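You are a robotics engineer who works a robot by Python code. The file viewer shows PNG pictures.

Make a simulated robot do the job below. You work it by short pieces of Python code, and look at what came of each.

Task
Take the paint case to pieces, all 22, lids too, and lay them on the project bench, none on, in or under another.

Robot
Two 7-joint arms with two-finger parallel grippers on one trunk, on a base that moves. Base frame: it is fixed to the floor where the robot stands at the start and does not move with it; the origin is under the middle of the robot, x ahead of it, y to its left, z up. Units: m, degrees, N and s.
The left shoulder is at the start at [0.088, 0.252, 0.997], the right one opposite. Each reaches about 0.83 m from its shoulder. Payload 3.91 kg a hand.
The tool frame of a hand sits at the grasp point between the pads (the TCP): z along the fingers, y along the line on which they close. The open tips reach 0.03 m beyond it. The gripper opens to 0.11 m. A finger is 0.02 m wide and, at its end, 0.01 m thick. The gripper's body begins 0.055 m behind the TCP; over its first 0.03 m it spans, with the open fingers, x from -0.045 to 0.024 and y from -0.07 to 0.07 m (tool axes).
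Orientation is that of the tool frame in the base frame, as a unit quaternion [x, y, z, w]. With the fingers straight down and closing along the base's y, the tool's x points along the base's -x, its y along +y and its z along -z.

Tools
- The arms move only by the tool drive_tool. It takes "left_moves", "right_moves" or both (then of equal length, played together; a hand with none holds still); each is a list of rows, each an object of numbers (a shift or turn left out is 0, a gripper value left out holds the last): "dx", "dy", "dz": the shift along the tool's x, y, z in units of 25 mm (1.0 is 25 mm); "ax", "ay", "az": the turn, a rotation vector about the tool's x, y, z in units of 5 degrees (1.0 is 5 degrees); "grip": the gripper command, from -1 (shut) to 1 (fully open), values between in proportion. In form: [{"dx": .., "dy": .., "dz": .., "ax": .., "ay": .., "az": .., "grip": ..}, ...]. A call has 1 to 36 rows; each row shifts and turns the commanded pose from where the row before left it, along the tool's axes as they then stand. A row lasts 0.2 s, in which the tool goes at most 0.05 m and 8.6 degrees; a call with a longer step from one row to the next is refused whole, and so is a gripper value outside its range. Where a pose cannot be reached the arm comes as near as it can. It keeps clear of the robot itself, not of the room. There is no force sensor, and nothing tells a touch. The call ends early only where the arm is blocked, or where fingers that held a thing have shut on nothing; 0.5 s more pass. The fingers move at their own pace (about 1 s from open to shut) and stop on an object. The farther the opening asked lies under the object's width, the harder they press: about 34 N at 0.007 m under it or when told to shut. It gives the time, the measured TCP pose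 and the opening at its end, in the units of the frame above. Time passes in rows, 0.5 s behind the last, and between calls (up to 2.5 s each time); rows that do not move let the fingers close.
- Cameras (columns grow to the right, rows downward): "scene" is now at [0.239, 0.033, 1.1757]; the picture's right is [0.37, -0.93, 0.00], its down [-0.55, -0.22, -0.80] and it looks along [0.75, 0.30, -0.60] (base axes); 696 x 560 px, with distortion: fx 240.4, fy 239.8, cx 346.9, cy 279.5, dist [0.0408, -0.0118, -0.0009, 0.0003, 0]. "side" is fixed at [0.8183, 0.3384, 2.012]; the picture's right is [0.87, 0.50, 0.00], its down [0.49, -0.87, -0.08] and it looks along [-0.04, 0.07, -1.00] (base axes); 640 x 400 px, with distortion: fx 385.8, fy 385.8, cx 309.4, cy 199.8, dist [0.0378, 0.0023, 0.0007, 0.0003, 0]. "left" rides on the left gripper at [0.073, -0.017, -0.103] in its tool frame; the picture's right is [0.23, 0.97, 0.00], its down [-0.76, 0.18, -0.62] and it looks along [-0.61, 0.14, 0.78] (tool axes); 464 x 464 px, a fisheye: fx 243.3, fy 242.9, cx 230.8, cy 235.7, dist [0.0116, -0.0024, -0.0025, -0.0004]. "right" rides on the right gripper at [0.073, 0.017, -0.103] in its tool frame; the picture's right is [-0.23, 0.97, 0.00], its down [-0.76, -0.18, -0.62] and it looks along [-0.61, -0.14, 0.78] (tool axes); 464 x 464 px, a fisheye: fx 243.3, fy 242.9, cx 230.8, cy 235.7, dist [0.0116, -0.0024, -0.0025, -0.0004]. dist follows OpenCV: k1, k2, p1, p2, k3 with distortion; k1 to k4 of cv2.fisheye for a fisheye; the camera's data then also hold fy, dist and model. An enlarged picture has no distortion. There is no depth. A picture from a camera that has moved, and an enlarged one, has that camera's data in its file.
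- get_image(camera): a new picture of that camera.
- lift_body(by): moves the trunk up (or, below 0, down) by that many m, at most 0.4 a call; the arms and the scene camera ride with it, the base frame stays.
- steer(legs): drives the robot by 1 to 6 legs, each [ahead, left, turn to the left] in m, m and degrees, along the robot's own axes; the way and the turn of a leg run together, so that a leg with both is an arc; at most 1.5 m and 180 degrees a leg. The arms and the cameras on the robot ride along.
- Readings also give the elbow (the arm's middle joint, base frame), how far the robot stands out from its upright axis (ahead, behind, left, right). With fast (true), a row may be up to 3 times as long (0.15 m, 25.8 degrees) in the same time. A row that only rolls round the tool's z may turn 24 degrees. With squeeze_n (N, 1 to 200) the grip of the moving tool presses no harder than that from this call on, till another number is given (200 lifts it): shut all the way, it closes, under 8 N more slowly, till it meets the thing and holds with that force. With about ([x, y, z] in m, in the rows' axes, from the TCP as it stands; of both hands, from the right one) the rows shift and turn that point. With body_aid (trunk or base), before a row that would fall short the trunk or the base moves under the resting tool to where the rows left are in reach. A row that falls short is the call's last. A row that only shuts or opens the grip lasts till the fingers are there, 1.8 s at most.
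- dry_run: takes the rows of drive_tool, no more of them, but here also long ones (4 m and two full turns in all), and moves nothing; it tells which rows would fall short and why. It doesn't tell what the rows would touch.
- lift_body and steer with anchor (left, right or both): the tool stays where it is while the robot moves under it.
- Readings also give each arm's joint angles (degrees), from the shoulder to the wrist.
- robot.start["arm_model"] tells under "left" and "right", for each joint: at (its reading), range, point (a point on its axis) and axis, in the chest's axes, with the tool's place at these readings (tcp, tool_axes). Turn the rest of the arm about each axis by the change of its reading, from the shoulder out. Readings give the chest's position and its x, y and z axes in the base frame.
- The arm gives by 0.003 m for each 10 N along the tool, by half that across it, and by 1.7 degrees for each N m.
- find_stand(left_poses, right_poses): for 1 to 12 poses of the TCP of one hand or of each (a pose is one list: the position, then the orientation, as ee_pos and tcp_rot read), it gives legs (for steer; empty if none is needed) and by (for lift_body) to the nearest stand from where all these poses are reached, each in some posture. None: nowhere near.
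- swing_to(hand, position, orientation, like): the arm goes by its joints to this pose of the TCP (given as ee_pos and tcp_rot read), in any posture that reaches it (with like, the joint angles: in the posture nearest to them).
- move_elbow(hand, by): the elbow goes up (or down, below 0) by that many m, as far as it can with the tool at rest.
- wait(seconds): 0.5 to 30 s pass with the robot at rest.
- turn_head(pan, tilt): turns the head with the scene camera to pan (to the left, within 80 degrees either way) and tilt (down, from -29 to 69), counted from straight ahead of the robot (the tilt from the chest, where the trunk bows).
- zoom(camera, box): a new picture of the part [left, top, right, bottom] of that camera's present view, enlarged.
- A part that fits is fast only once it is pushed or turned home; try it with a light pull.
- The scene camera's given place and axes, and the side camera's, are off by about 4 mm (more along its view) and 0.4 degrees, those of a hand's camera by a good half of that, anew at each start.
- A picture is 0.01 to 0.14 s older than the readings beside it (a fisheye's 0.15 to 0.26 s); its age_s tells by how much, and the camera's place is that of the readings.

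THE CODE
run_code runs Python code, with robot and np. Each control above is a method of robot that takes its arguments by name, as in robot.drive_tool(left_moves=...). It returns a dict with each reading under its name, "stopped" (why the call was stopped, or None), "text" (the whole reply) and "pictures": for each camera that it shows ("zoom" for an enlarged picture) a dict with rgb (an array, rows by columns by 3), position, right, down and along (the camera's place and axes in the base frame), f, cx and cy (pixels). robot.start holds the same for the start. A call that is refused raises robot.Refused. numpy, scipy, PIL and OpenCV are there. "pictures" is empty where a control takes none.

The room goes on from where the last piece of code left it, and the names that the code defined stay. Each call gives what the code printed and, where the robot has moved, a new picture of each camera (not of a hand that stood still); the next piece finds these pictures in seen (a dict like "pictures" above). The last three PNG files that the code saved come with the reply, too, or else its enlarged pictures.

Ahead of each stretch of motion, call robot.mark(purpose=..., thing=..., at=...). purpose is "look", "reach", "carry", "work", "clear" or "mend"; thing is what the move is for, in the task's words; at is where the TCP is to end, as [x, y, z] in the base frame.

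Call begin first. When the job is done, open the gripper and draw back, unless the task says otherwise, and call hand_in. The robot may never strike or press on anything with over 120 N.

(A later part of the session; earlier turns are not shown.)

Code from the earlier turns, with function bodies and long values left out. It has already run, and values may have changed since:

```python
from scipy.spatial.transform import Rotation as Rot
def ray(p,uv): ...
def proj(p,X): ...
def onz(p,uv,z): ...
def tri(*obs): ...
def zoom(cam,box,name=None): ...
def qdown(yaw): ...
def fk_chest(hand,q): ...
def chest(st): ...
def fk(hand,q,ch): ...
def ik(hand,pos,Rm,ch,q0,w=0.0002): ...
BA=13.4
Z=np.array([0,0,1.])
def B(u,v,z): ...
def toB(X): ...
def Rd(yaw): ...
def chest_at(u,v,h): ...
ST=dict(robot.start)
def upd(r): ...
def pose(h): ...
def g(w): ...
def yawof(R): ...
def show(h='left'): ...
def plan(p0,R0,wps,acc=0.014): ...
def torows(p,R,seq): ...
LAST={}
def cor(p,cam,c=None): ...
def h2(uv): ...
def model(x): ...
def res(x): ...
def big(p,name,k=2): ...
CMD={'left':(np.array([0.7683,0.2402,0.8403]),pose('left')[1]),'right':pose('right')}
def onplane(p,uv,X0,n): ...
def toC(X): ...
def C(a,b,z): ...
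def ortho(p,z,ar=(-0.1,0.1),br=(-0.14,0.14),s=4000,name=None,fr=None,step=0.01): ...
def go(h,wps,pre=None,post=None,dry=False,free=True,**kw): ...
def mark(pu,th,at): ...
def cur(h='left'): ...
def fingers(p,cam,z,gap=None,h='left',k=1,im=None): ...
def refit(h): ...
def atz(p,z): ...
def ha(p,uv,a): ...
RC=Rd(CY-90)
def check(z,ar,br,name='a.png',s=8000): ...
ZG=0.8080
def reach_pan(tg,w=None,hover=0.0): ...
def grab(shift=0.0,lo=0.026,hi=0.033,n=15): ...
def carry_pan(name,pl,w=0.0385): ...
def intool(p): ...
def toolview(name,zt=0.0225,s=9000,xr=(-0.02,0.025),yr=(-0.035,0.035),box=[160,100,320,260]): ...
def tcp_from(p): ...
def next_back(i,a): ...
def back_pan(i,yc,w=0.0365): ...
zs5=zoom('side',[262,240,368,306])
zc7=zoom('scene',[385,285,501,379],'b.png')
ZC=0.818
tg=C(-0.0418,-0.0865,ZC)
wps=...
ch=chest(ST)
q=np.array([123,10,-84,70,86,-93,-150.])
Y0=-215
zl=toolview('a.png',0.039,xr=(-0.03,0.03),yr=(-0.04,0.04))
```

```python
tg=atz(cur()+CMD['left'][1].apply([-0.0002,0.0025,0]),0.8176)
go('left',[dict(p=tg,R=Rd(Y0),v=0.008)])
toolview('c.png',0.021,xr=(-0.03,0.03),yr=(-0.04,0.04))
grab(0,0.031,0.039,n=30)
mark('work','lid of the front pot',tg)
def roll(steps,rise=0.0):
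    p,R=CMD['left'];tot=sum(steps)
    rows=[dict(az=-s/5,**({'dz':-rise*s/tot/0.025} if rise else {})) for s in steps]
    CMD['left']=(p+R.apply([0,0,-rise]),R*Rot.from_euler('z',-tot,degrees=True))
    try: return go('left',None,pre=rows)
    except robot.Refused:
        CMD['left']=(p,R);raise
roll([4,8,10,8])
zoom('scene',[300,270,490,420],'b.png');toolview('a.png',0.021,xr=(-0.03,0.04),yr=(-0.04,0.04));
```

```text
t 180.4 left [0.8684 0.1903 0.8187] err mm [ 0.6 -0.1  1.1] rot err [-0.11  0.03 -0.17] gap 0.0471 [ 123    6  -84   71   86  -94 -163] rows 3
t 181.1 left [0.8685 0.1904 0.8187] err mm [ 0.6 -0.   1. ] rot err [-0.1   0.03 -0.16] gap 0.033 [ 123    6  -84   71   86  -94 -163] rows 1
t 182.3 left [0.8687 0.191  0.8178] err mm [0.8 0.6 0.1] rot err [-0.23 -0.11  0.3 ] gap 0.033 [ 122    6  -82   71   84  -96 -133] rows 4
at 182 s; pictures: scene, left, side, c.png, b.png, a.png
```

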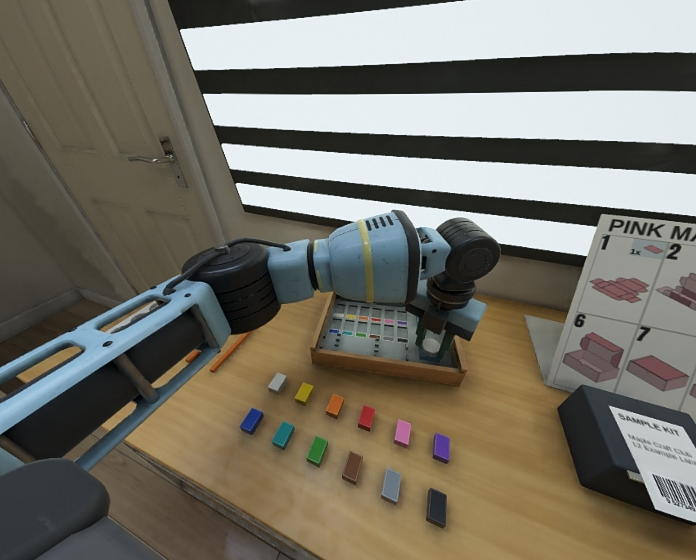

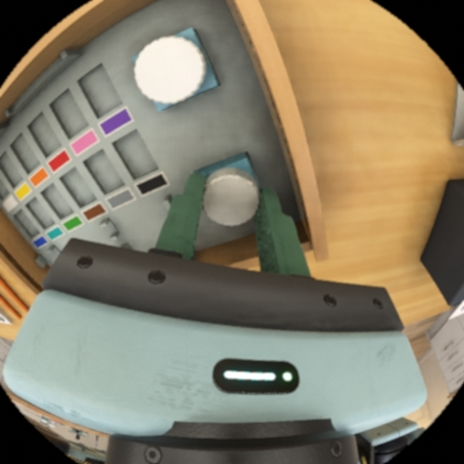

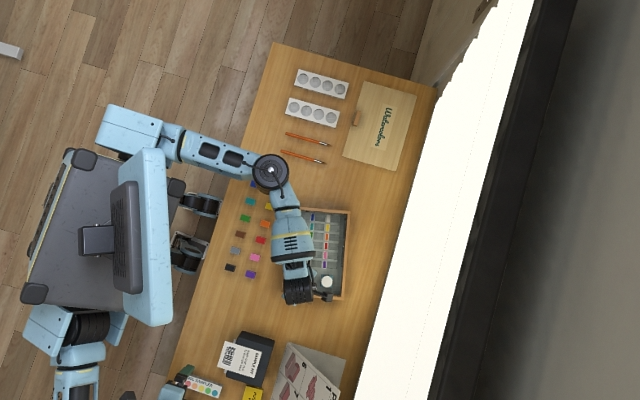

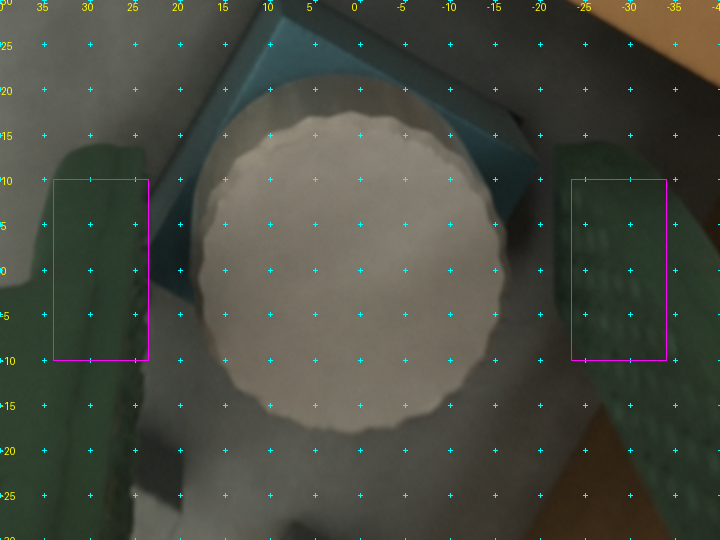

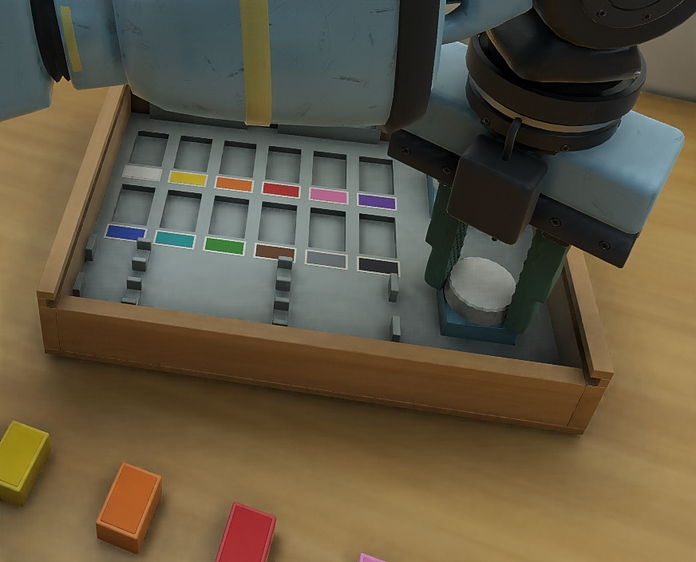

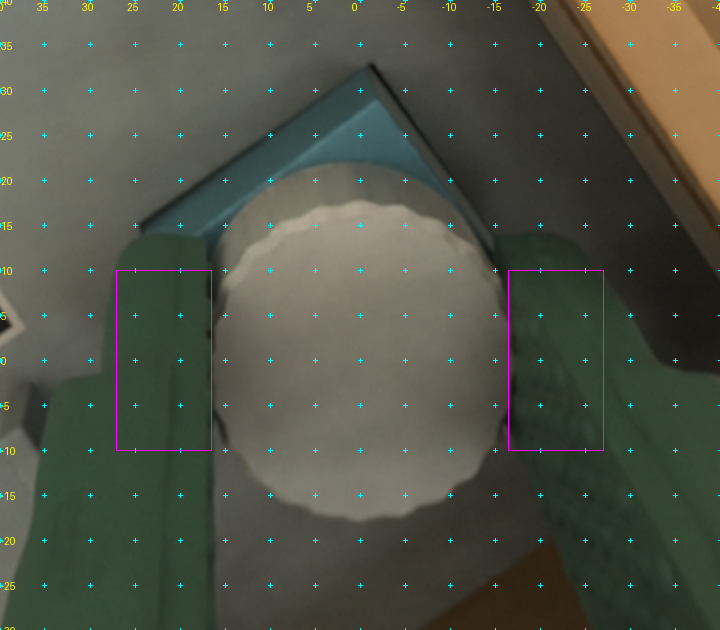

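```python
try:
    roll([10]+[20]*7,rise=0.001)
    PURE=False
except robot.Refused as e:
    print(e);PURE=True
    roll([8.33]*18,rise=0.001)
zoom('scene',[395,305,475,385],'b.png');toolview('a.png',0.021,xr=(-0.03,0.04),yr=(-0.04,0.04));
```

```text
t 184.4 left [0.8686 0.1917 0.8195] err mm [0.7 1.3 0.8] rot err [ 0.01 -0.37  0.2 ] gap 0.033 [120   6 -78  71  80 -98  17] rows 8
at 184 s; pictures: scene, left, side, b.png, a.png
```

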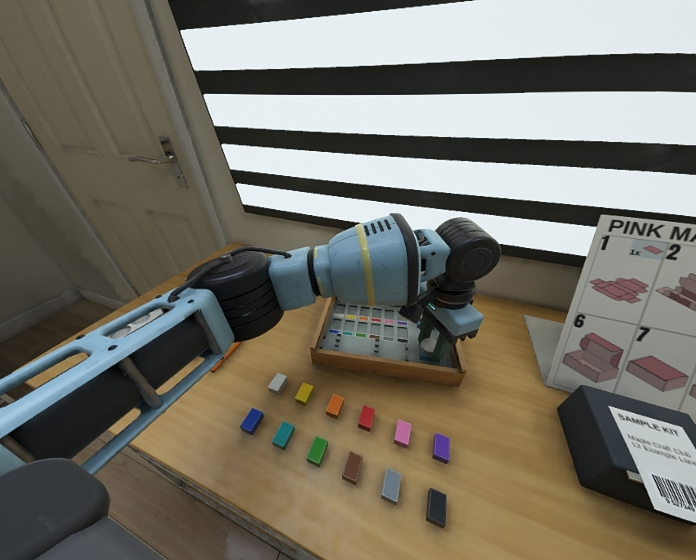

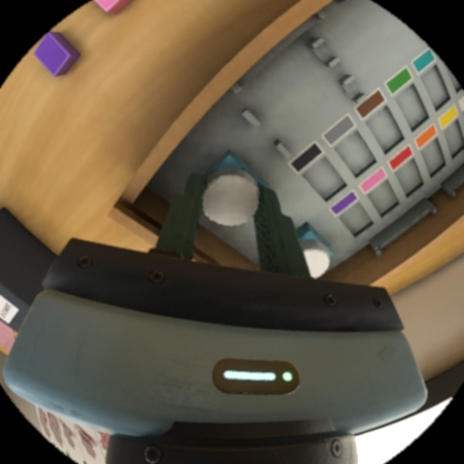

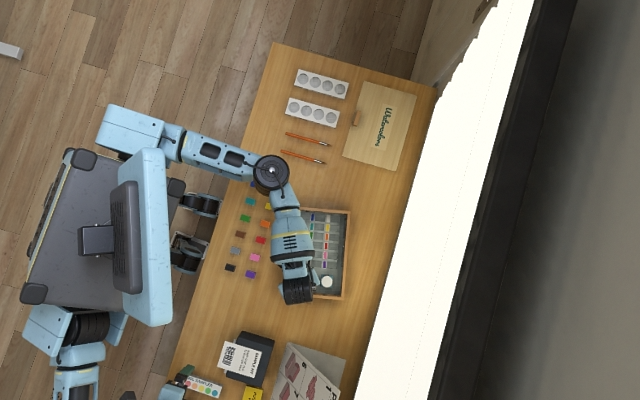

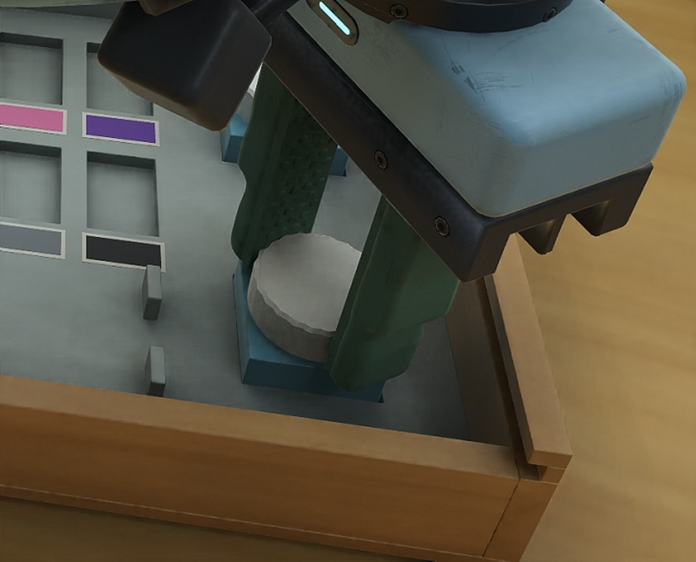

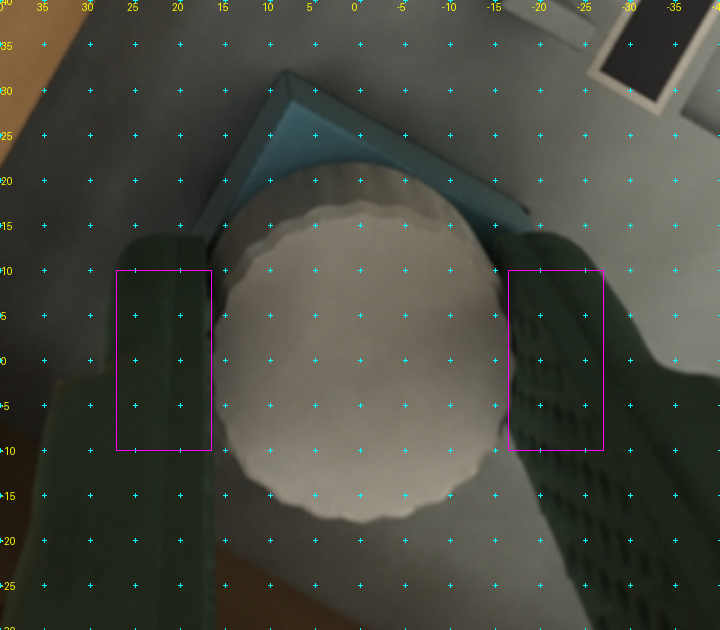

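```python
roll([10]+[20]*6+[12,6],rise=0.0012)
za_=zoom('scene',[395,305,475,385],'a.png')
go('left',[dict(p=cur()+0.003*Z,v=0.003)],free=False)
zb_=zoom('scene',[395,305,475,385],'b.png');toolview('c.png',0.021,xr=(-0.03,0.04),yr=(-0.04,0.04));
```

```text
t 186.5 left [0.8683 0.1919 0.8211] err mm [0.4 1.5 1.2] rot err [ 0.26 -0.04  0.42] gap 0.033 [ 115    4  -71   71   74 -104  164] rows 9
t 187.1 left [0.8671 0.1925 0.8231] err mm [-0.8  2.1  0.2] rot err [0.23 0.12 0.16] gap 0.033 [ 116    4  -71   71   74 -104  164] rows 2
at 187 s; pictures: scene, left, side, a.png, b.png, c.png
```

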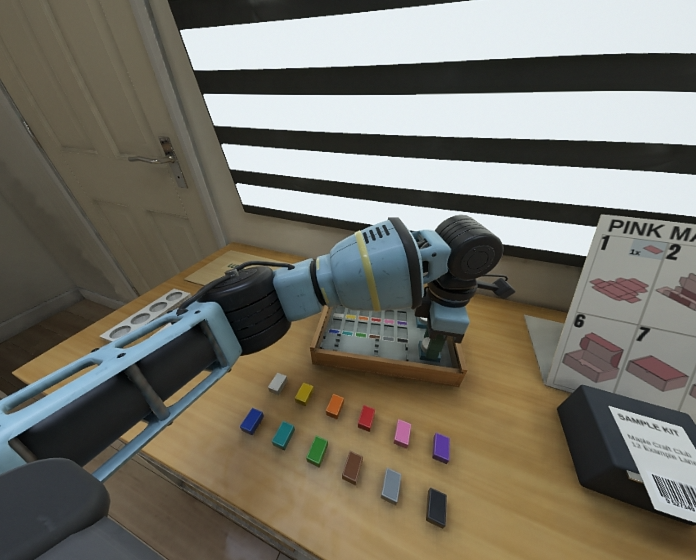

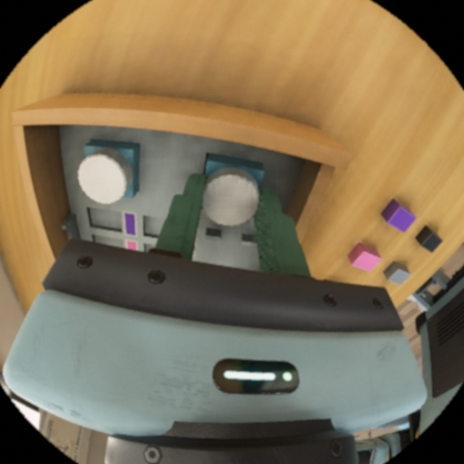

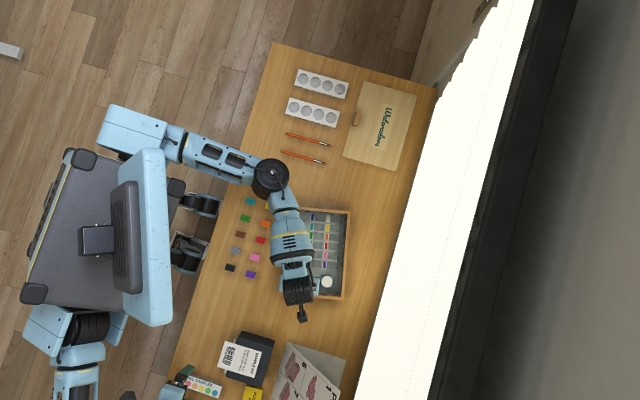

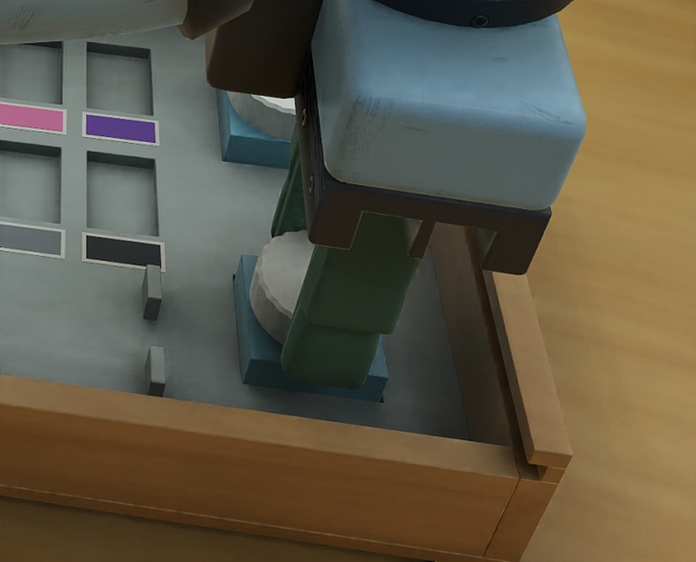

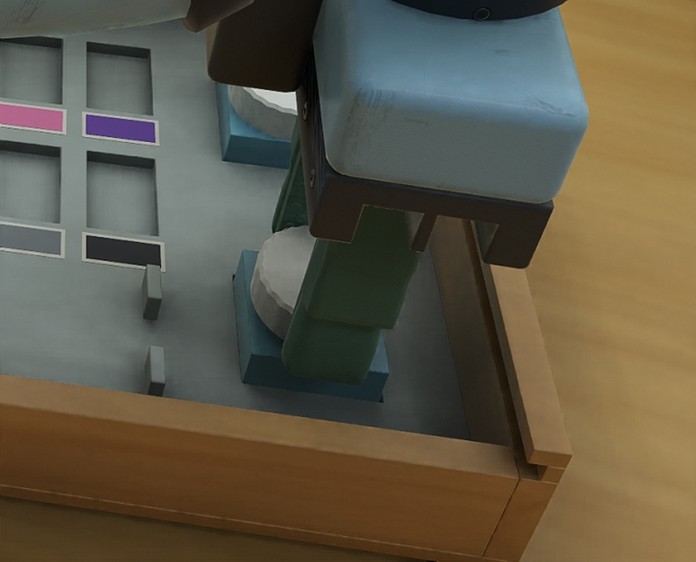

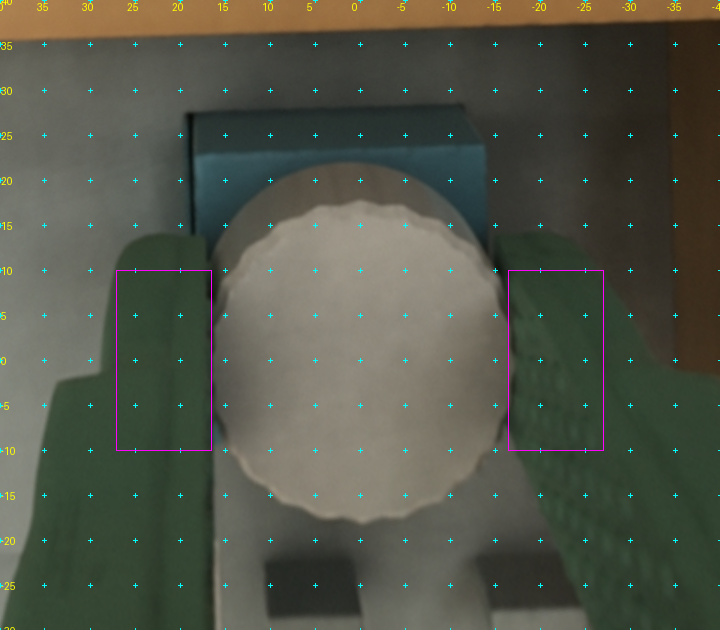

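```python
go('left',[dict(p=cur()-0.0025*Z,v=0.003)],post=[{'grip':g(0.046)}],free=False)
roll([-12]+[-23]*9+[-12])
toolview('c.png',0.021,xr=(-0.03,0.04),yr=(-0.04,0.04))
grab(0,0.031,0.039,n=30)
roll([10]+[20]*6+[11],rise=0.0012)
za_=zoom('scene',[395,305,475,385],'a.png')
go('left',[dict(p=cur()+0.003*Z,v=0.003)],free=False)
zb_=zoom('scene',[395,305,475,385],'b.png');print(yawof(CMD['left'][1]),cur())
```

```text
t 188.1 left [0.8667 0.1916 0.821 ] err mm [-1.2  1.2  0.6] rot err [ 0.1  -0.07  0.  ] gap 0.046 [ 115    4  -70   71   74 -104  164] rows 2
t 190.9 left [0.8679 0.1917 0.8199] err mm [ 0.   1.3 -0.5] rot err [ 0.07 -0.1  -0.4 ] gap 0.046 [121   6 -80  71  83 -97 -66] rows 11
t 191.6 left [0.868  0.1918 0.8199] err mm [ 0.1  1.4 -0.5] rot err [ 0.03 -0.26  0.11] gap 0.0317 [121   6 -80  71  83 -97 -66] rows 1
t 193.6 left [0.8684 0.1908 0.8215] err mm [ 0.5  0.4 -0.1] rot err [0.23 0.04 0.07] gap 0.0317 [ 119    5  -76   70   79 -100   74] rows 8
t 194.1 left [0.8691 0.1901 0.8245] err mm [ 1.2 -0.3 -0.1] rot err [ 0.14 -0.09 -0.15] gap 0.0317 [ 119    5  -76   71   79 -100   74] rows 2
22.99831302298756 [0.8679 0.1904 0.8246]
at 194 s; pictures: scene, left, side, c.png, a.png, b.png
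```

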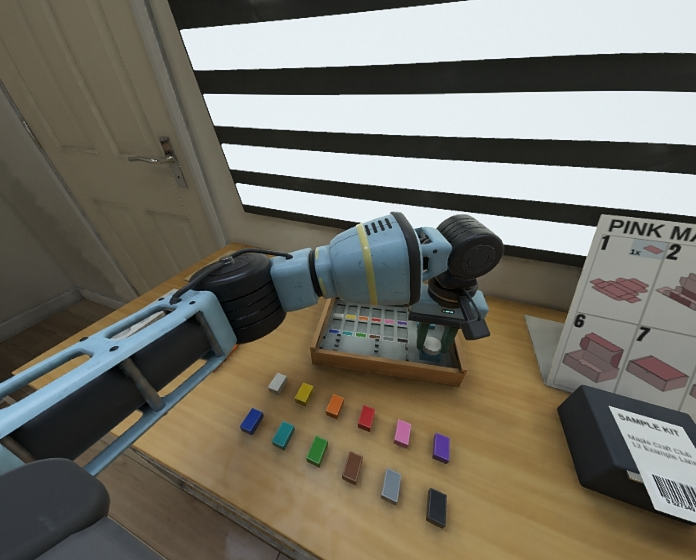

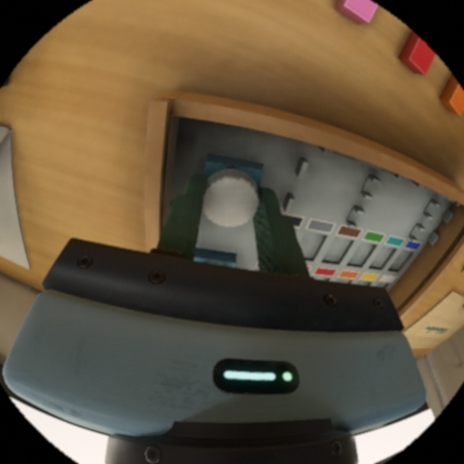

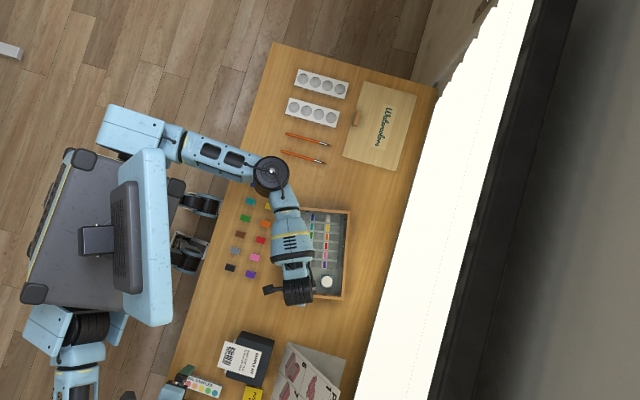

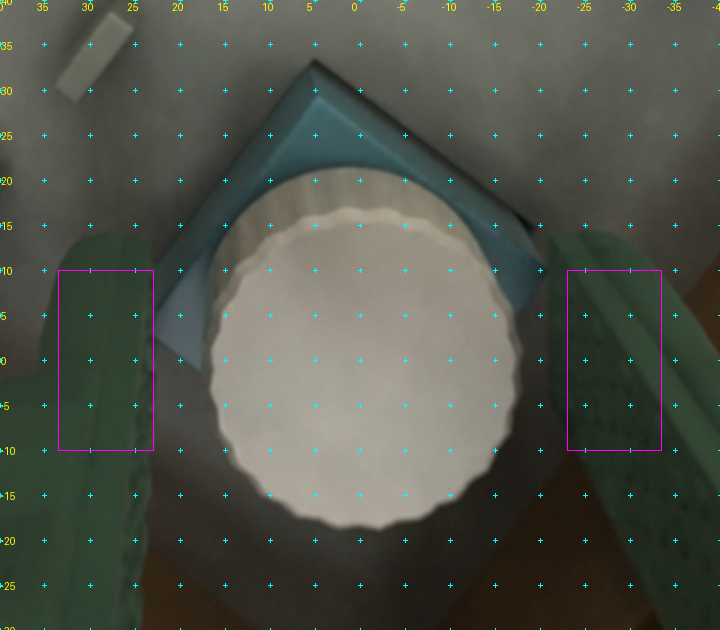

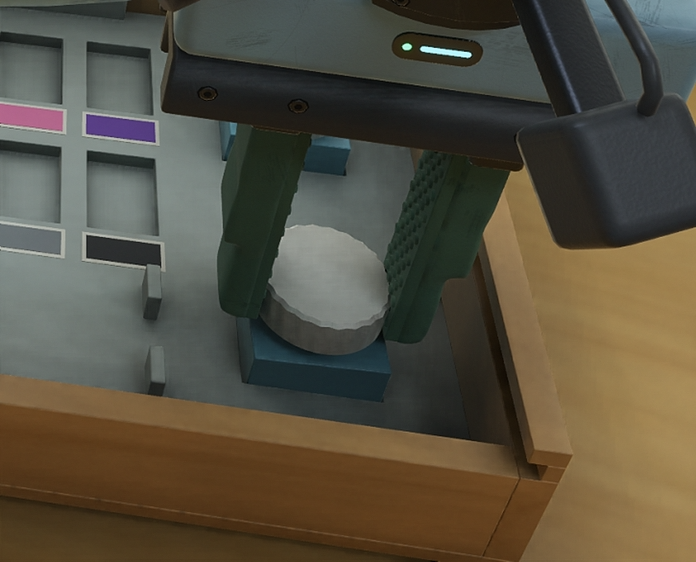

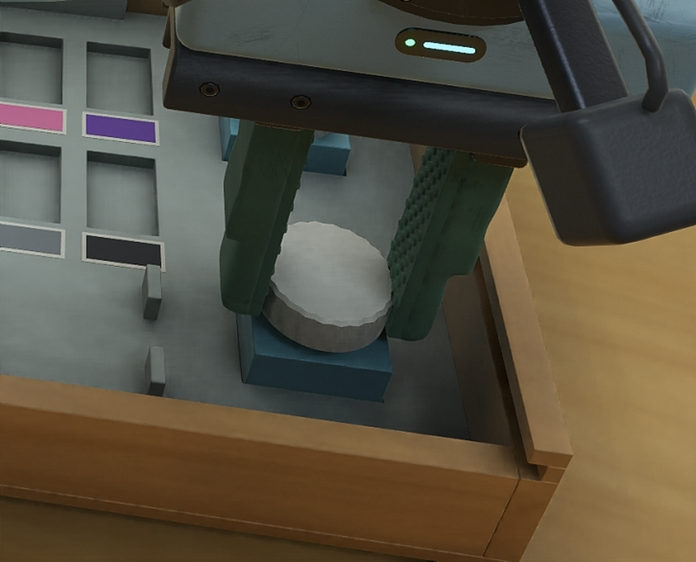

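```python
for nm,p,pts in [('seated',zc7,[(276,433),(274,453),(288,427),(290,403)]),('a',za_,[(322,367),(320,392),(337,354),(338,330)]),('b',zb_,[(323,363),(320,392),(339,351),(340,326)])]:
    print(nm,[round(ha(cor(p,'scene'),uv,-0.0596)[2],4) for uv in pts])
zq=zoom('scene',[412,325,452,368],'a.png');toolview('c.png',0.0205,xr=(-0.03,0.04),yr=(-0.04,0.04));
```

```text
seated [np.float64(0.784), np.float64(0.7739), np.float64(0.7877), np.float64(0.7994)]
a [np.float64(0.7849), np.float64(0.7742), np.float64(0.7911), np.float64(0.8009)]
b [np.float64(0.7867), np.float64(0.7742), np.float64(0.7925), np.float64(0.8027)]
at 194 s; pictures: a.png, c.png
```

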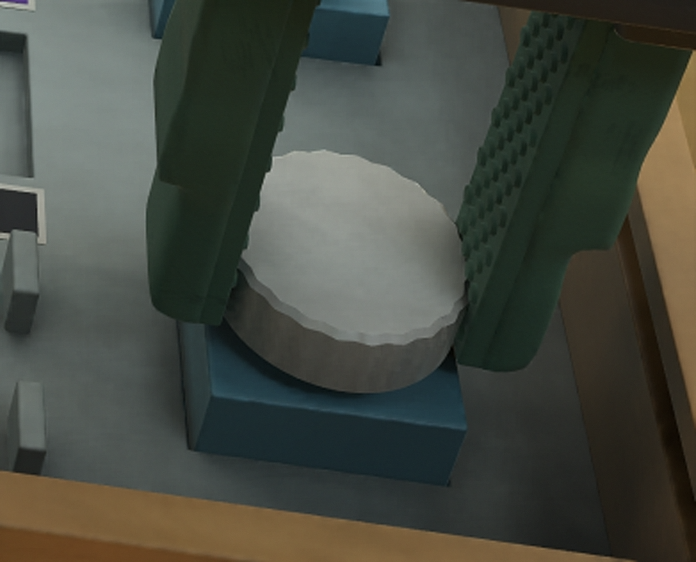

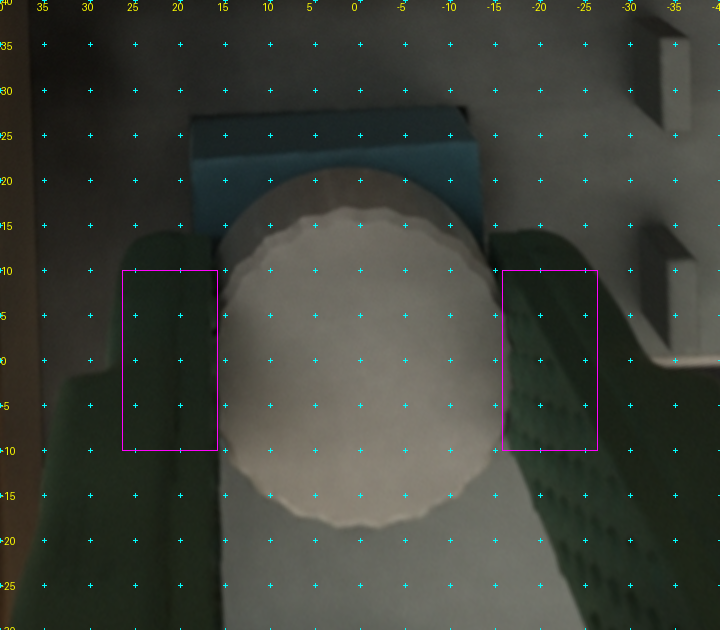

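```python
roll([10]+[18]*4+[12])
za_=zoom('scene',[395,305,475,385],'a.png');toolview('c.png',0.0205,xr=(-0.03,0.04),yr=(-0.04,0.04));
```

```text
t 195.8 left [0.8679 0.191  0.8234] err mm [ 0.   0.6 -1.2] rot err [ 0.26 -0.03 -0.09] gap 0.0317 [ 116    4  -70   71   74 -104  168] rows 6
at 196 s; pictures: scene, left, side, a.png, c.png
```

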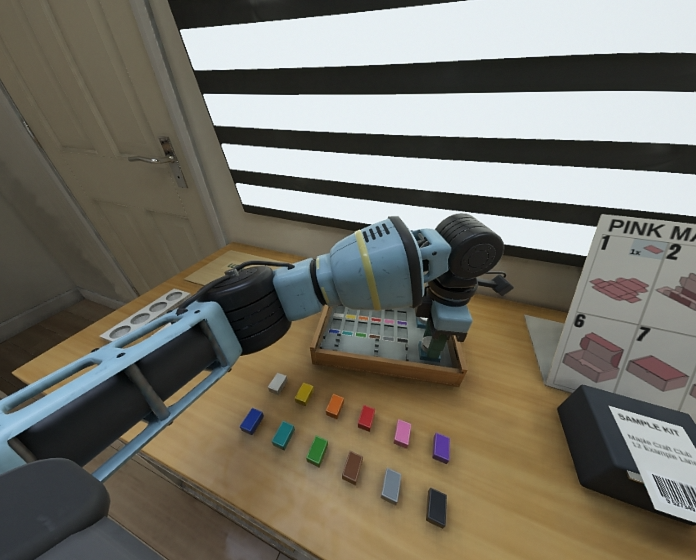

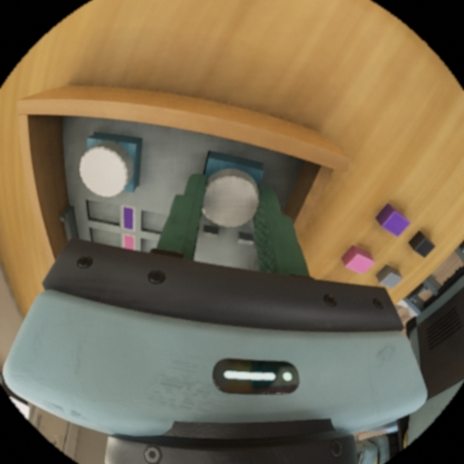

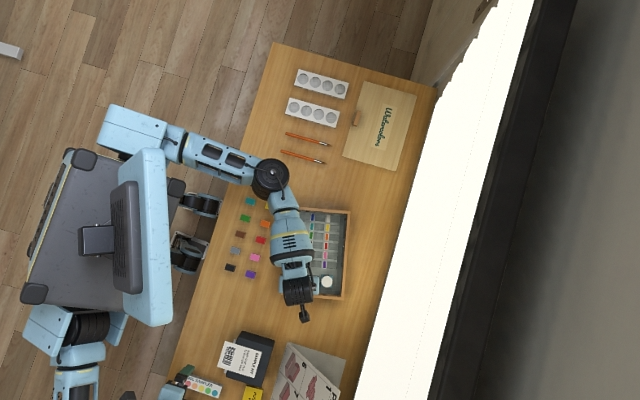

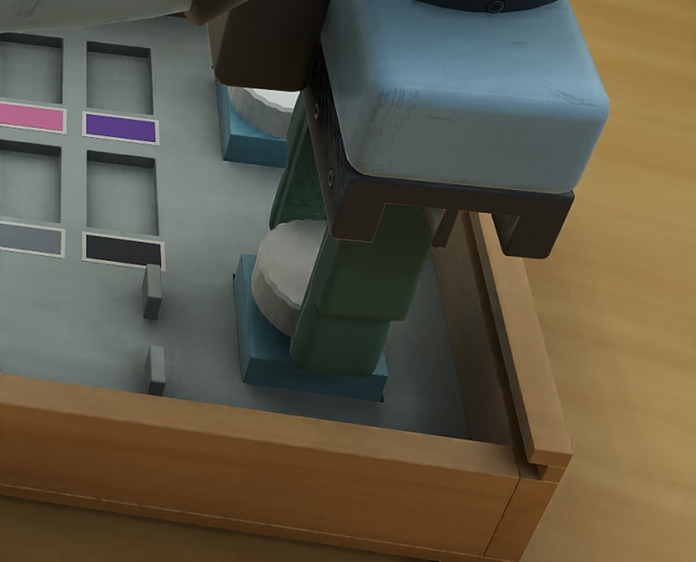

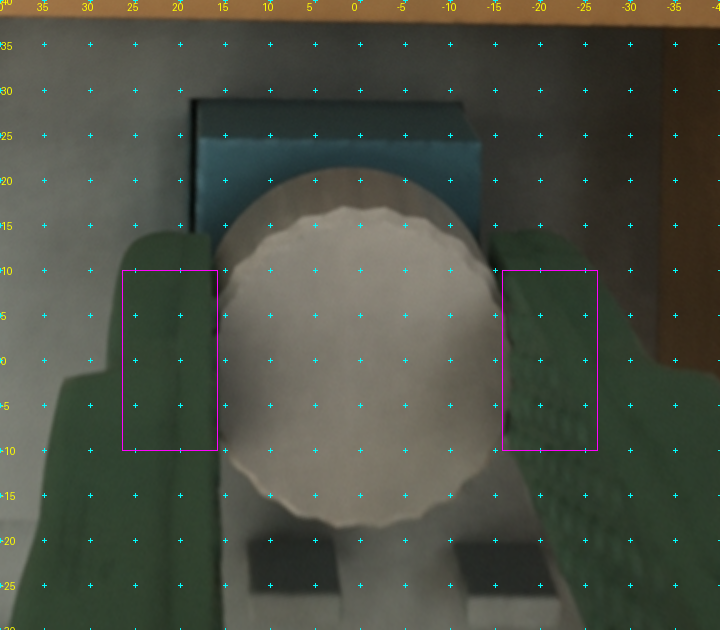

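```python
PL=[B(0.645,-0.125,0),B(0.705,-0.125,0),B(0.765,-0.125,0),B(0.825,-0.135,0)]
mark('carry','lid of the front pot',atz(PL[0],0.792))
go('left',[dict(p=cur()+0.014*Z,v=0.006)],free=False)
za_=zoom('scene',[395,305,475,385],'a.png');toolview('c.png',0.0205,xr=(-0.03,0.04),yr=(-0.04,0.04));
```

```text
t 196.7 left [0.8703 0.1917 0.8372] err mm [ 2.4  1.3 -1.4] rot err [ 0.2  -0.12 -0.09] gap 0.0317 [ 117    4  -69   70   74 -105  167] rows 3
at 197 s; pictures: scene, left, side, a.png, c.png
```

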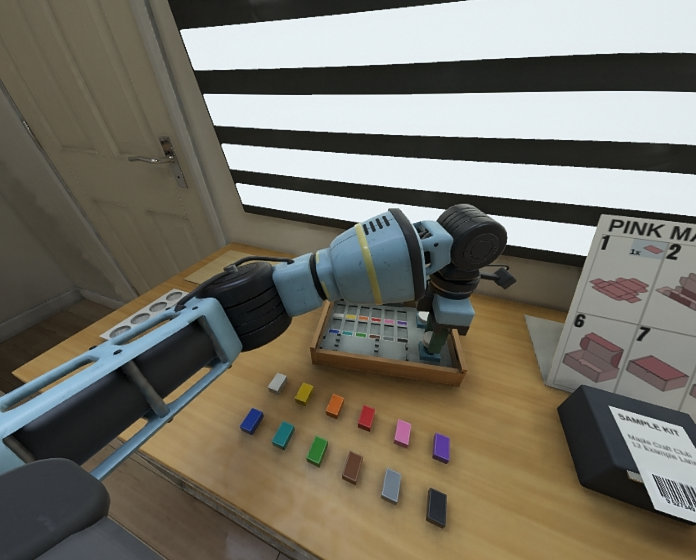

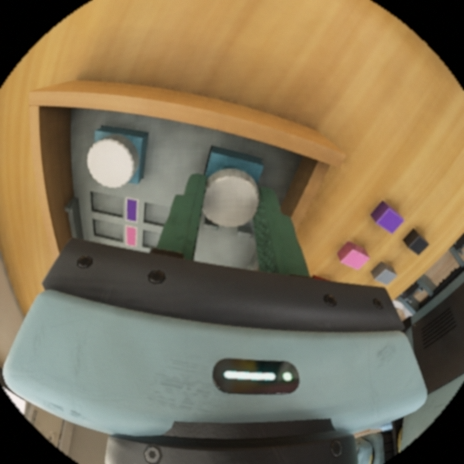

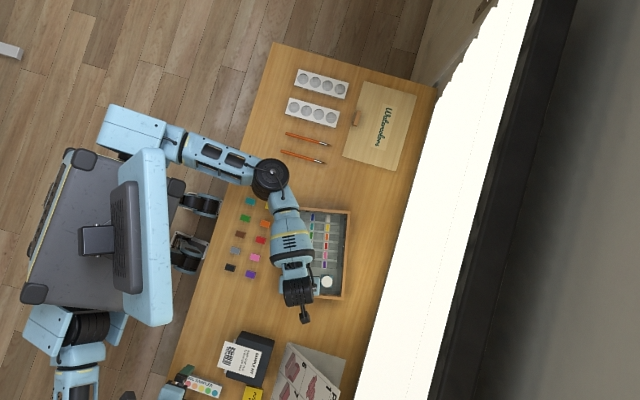

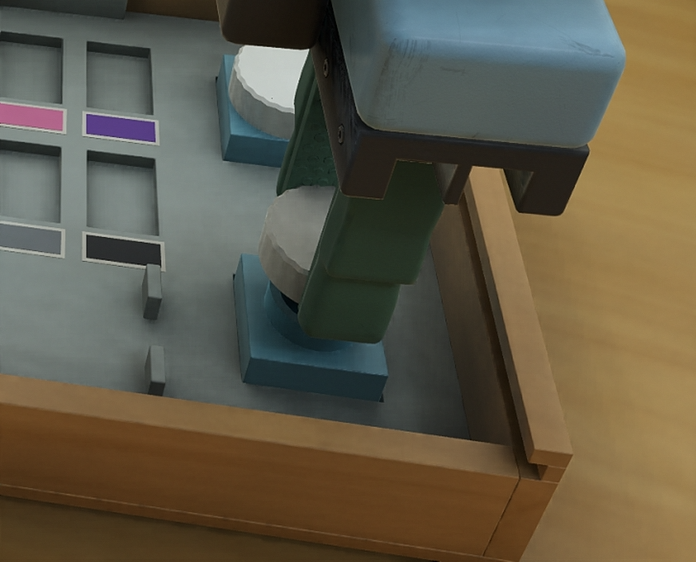

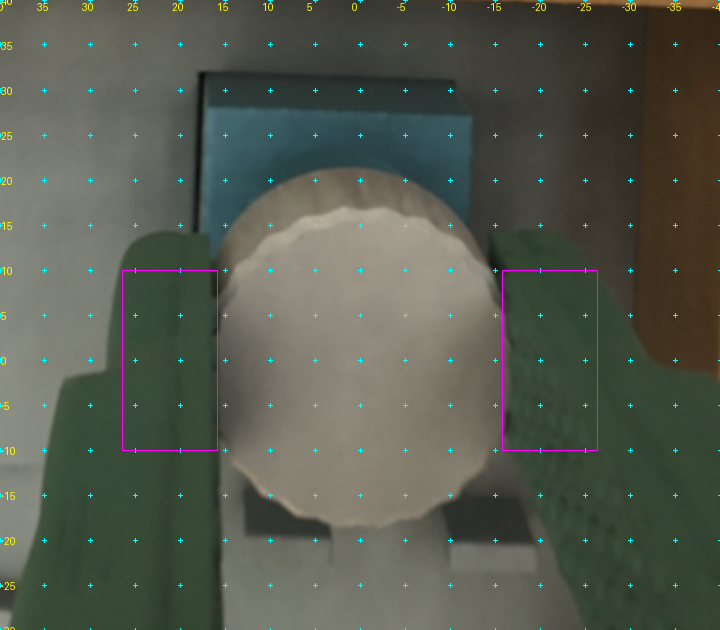

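```python
def ok(wps):
    p,R=CMD['left'];t=robot.dry_run(left_moves=torows(p,R,plan(p,R,wps))[:36])['text']
    assert t.startswith('every row is in reach'),t
    return wps
pl=atz(PL[0],0.7917)
go('left',ok([dict(p=atz(cur(),0.87),R=Rd(110),r=0.02,v=0.03),dict(p=atz(pl,0.86),R=Rd(BA+8),r=0.04),dict(p=pl+0.008*Z,R=Rd(BA),v=0.022),dict(p=pl,v=0.005)]),free=False)
assert ST['left_finger_gap']>0.03
mark('clear','lid of the front pot',pl+0.05*Z)
go('left',None,pre=[{'grip':g(0.047)}])
zoom('scene',[400,300,460,370],'b.png')
zs5=zoom('side',[262,240,368,306]);ortho(cor(zs5,'side'),0.785,br=(-0.145,-0.02),s=5000,name='c.png')
tg=C(-0.0422,-0.0865,ZG)
mark('reach','front pot',tg)
go('left',ok([dict(p=cur()+0.012*Z,v=0.015),dict(p=atz(cur(),0.868),r=0.045),dict(p=atz(tg,0.868),R=RC,r=0.025),dict(p=tg+0.02*Z,v=0.02)]))
toolview('a.png',0.0425,xr=(-0.03,0.04),yr=(-0.04,0.04));
```

```text
t 200.8 left [0.6551 0.0296 0.7927] err mm [-1.3  1.7  1. ] rot err [-0.14  0.21  0.15] gap 0.0317 [119  -7 -87 102  84 -95 110] rows 19
t 201.4 left [0.6575 0.0294 0.7908] err mm [ 1.1  1.5 -0.9] rot err [-0.14  0.21  0.15] gap 0.0467 [119  -7 -87 102  84 -95 110] rows 1
t 205.4 left [0.8691 0.1935 0.828 ] err mm [ 0.2  1.4 -0. ] rot err [ 0.25 -0.03 -0.16] gap 0.0467 [124   6 -84  70  87 -95 -13] rows 17
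at 205 s; pictures: scene, left, side, b.png, c.png, a.png
```

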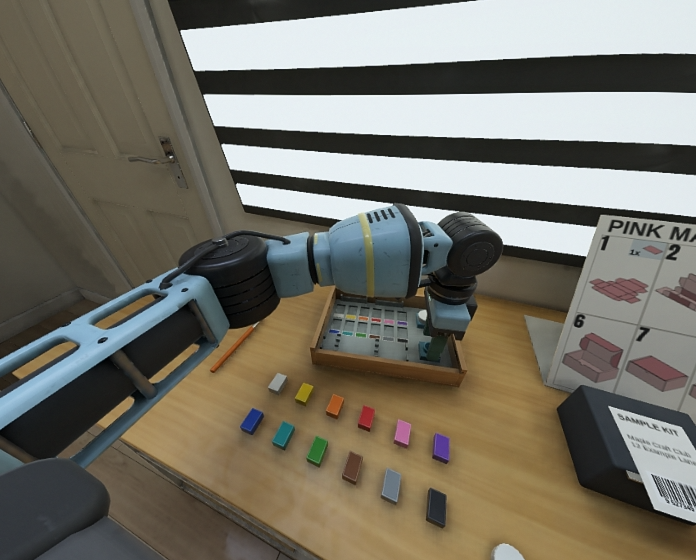

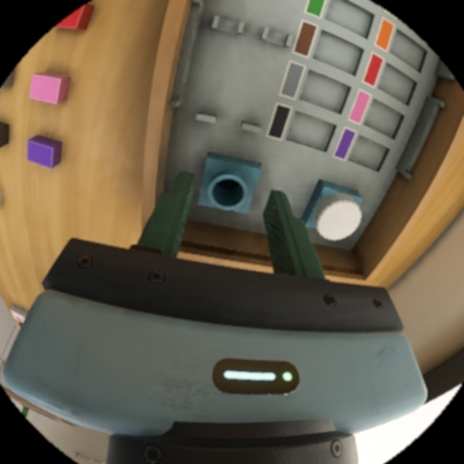

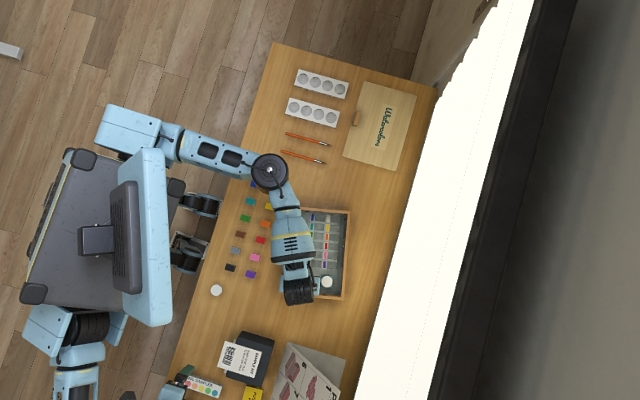

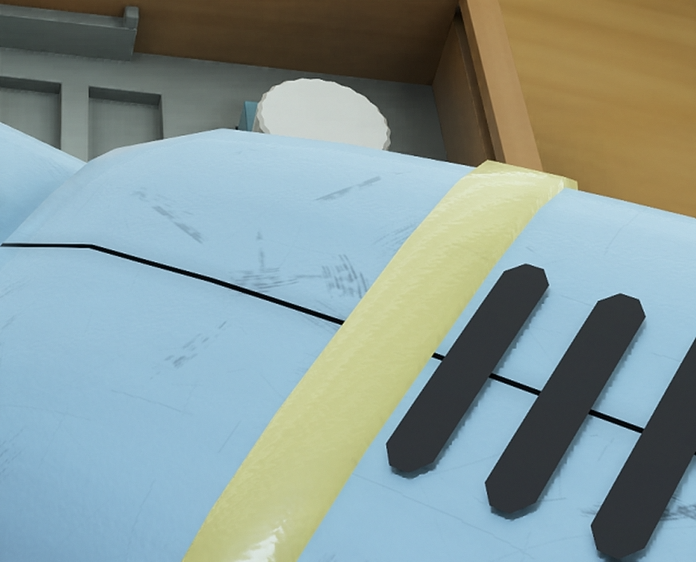

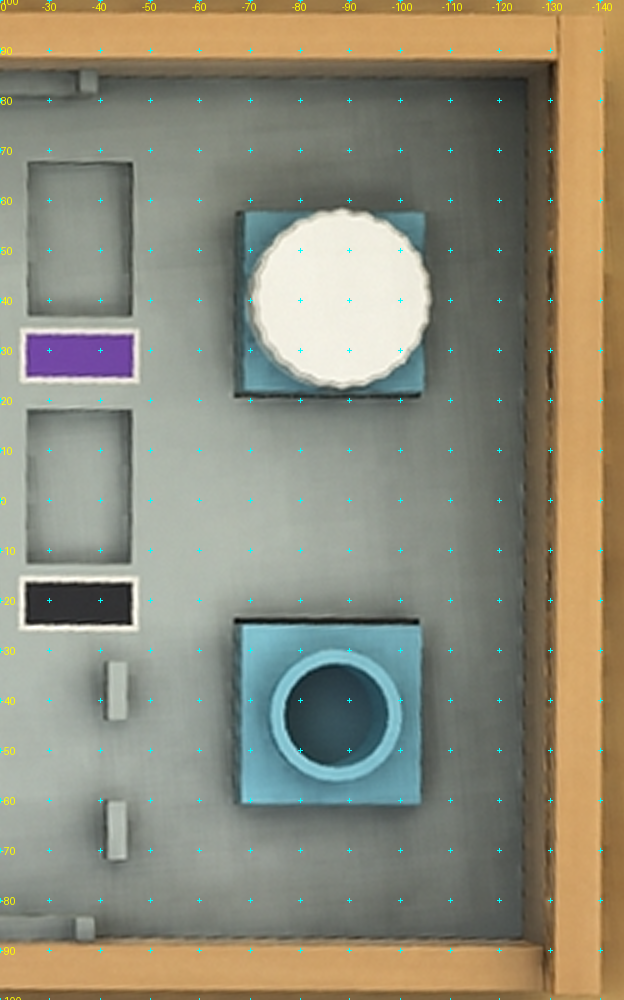

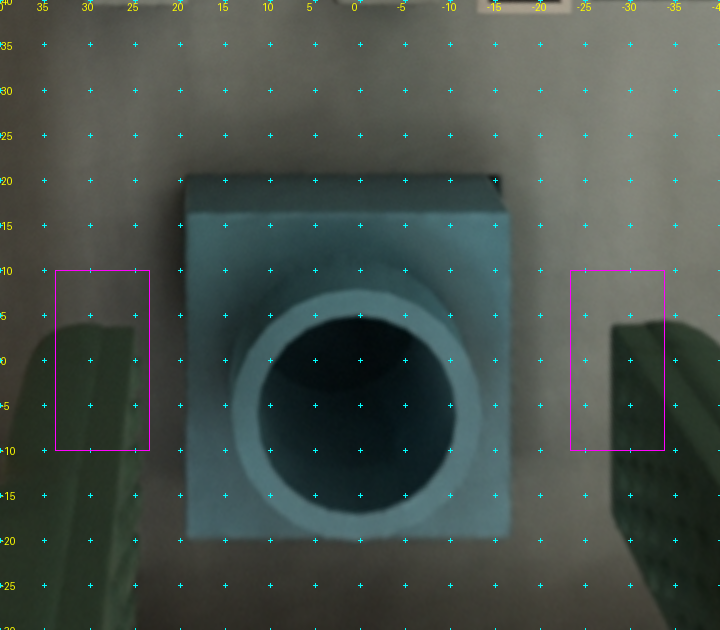

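```python
tg=atz(cur()+CMD['left'][1].apply([-0.001,-0.001,0]),0.8075)
go('left',[dict(p=tg,v=0.008)])
grab(0,0.033,0.039,n=15)
mark('carry','front pot',atz(PL[1],0.798))
go('left',[dict(p=tg+0.010*Z,v=0.008),dict(p=atz(tg,0.86),v=0.025)])
zl=toolview('a.png',0.0225,xr=(-0.03,0.04),yr=(-0.04,0.04));zc8=zoom('scene',[405,290,475,375],'b.png')
```

```text
t 206.3 left [0.8694 0.1903 0.81  ] err mm [ 0.9 -0.5  2.5] rot err [ 0.2   0.13 -0.15] gap 0.0467 [122   6 -85  70  85 -94 -13] rows 3
t 207.2 left [0.8694 0.1905 0.8099] err mm [ 0.9 -0.3  2.3] rot err [ 0.19  0.12 -0.15] gap 0.0356 [122   6 -85  70  85 -94 -13] rows 1
t 208.5 left [0.8684 0.1912 0.8608] err mm [-0.1  0.4  0.8] rot err [ 0.13  0.03 -0.15] gap 0.0356 [126   6 -82  70  88 -98 -13] rows 5
at 209 s; pictures: scene, left, side, a.png, b.png
```

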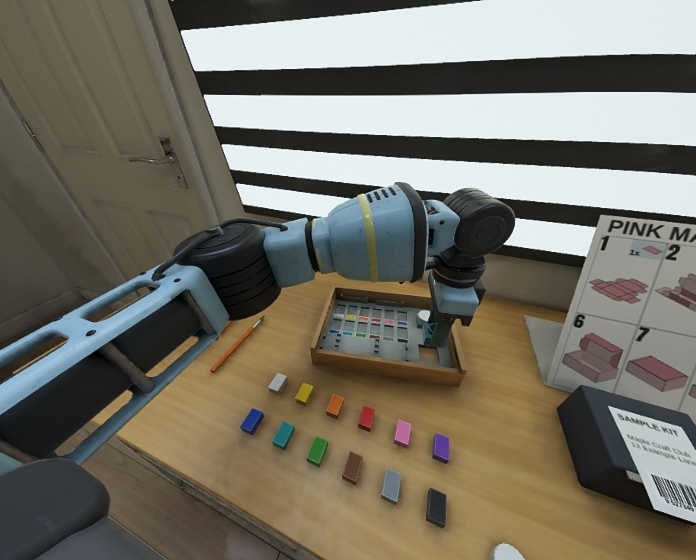

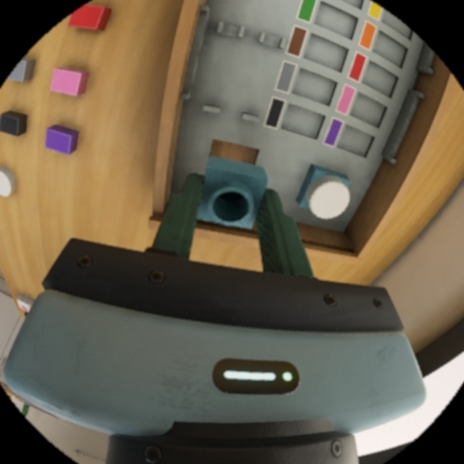

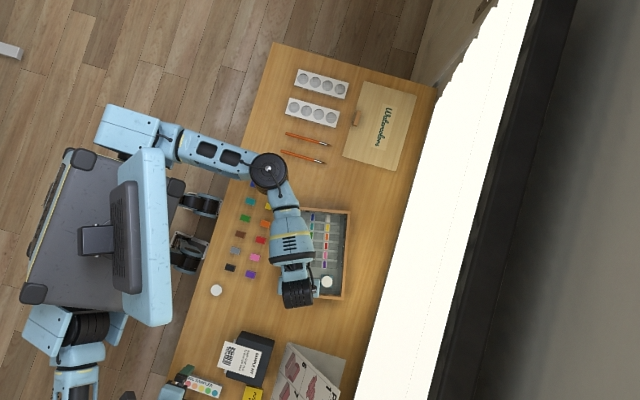

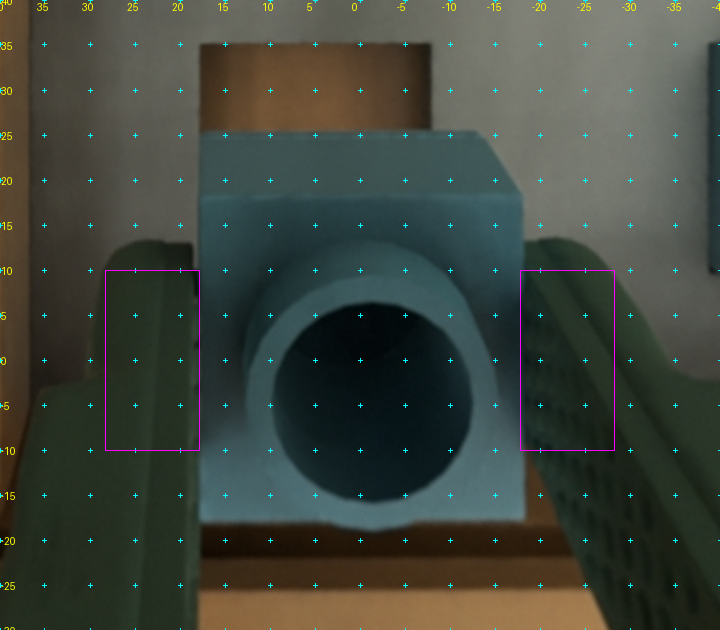

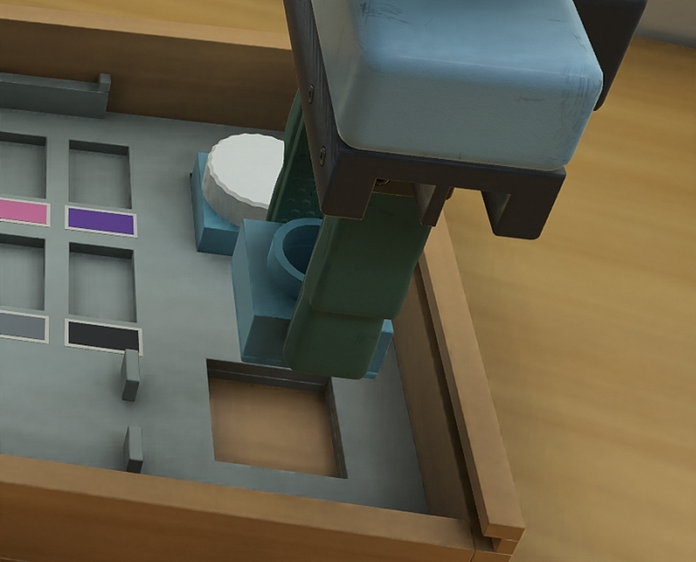

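```python
pl=atz(PL[1],0.8013)
go('left',ok([dict(p=atz(pl,0.862),R=Rd(BA-180+8),r=0.035),dict(p=pl+0.008*Z,R=Rd(BA-180),v=0.022),dict(p=pl,v=0.005)]),free=False)
assert ST['left_finger_gap']>0.03
mark('clear','front pot',pl+0.05*Z)
go('left',None,pre=[{'grip':g(0.047)}])
zs5=zoom('side',[262,240,368,306]);ortho(cor(zs5,'side'),0.797,br=(-0.145,-0.02),s=5000,name='c.png')
tg=C(0.0395,-0.0875,0.8176);Y0=-195
mark('reach','lid of the back pot',tg)
go('left',ok([dict(p=cur()+0.018*Z,v=0.015),dict(p=atz(cur(),0.872),r=0.04),dict(p=atz(tg,0.872),R=Rd(Y0),r=0.025),dict(p=tg+0.018*Z,v=0.02)]))
toolview('a.png',0.039,xr=(-0.03,0.03),yr=(-0.04,0.04));
```

```text
t 212.8 left [0.7162 0.0431 0.8017] err mm [1.4 1.3 0.4] rot err [ 0.03 -0.23 -0.07] gap 0.0356 [122  -6 -87  93  86 -94 -81] rows 19
t 213.3 left [0.7161 0.0426 0.8017] err mm [1.3 0.8 0.4] rot err [ 0.03 -0.23  0.04] gap 0.0464 [122  -6 -87  93  86 -94 -80] rows 1
t 216.3 left [0.9429 0.2267 0.8355] err mm [-0.6  1.1 -0.1] rot err [-0.13 -0.1  -0.06] gap 0.0464 [ 126   -4  -83   40   85  -95 -164] rows 13
at 216 s; pictures: scene, left, side, c.png, a.png
```

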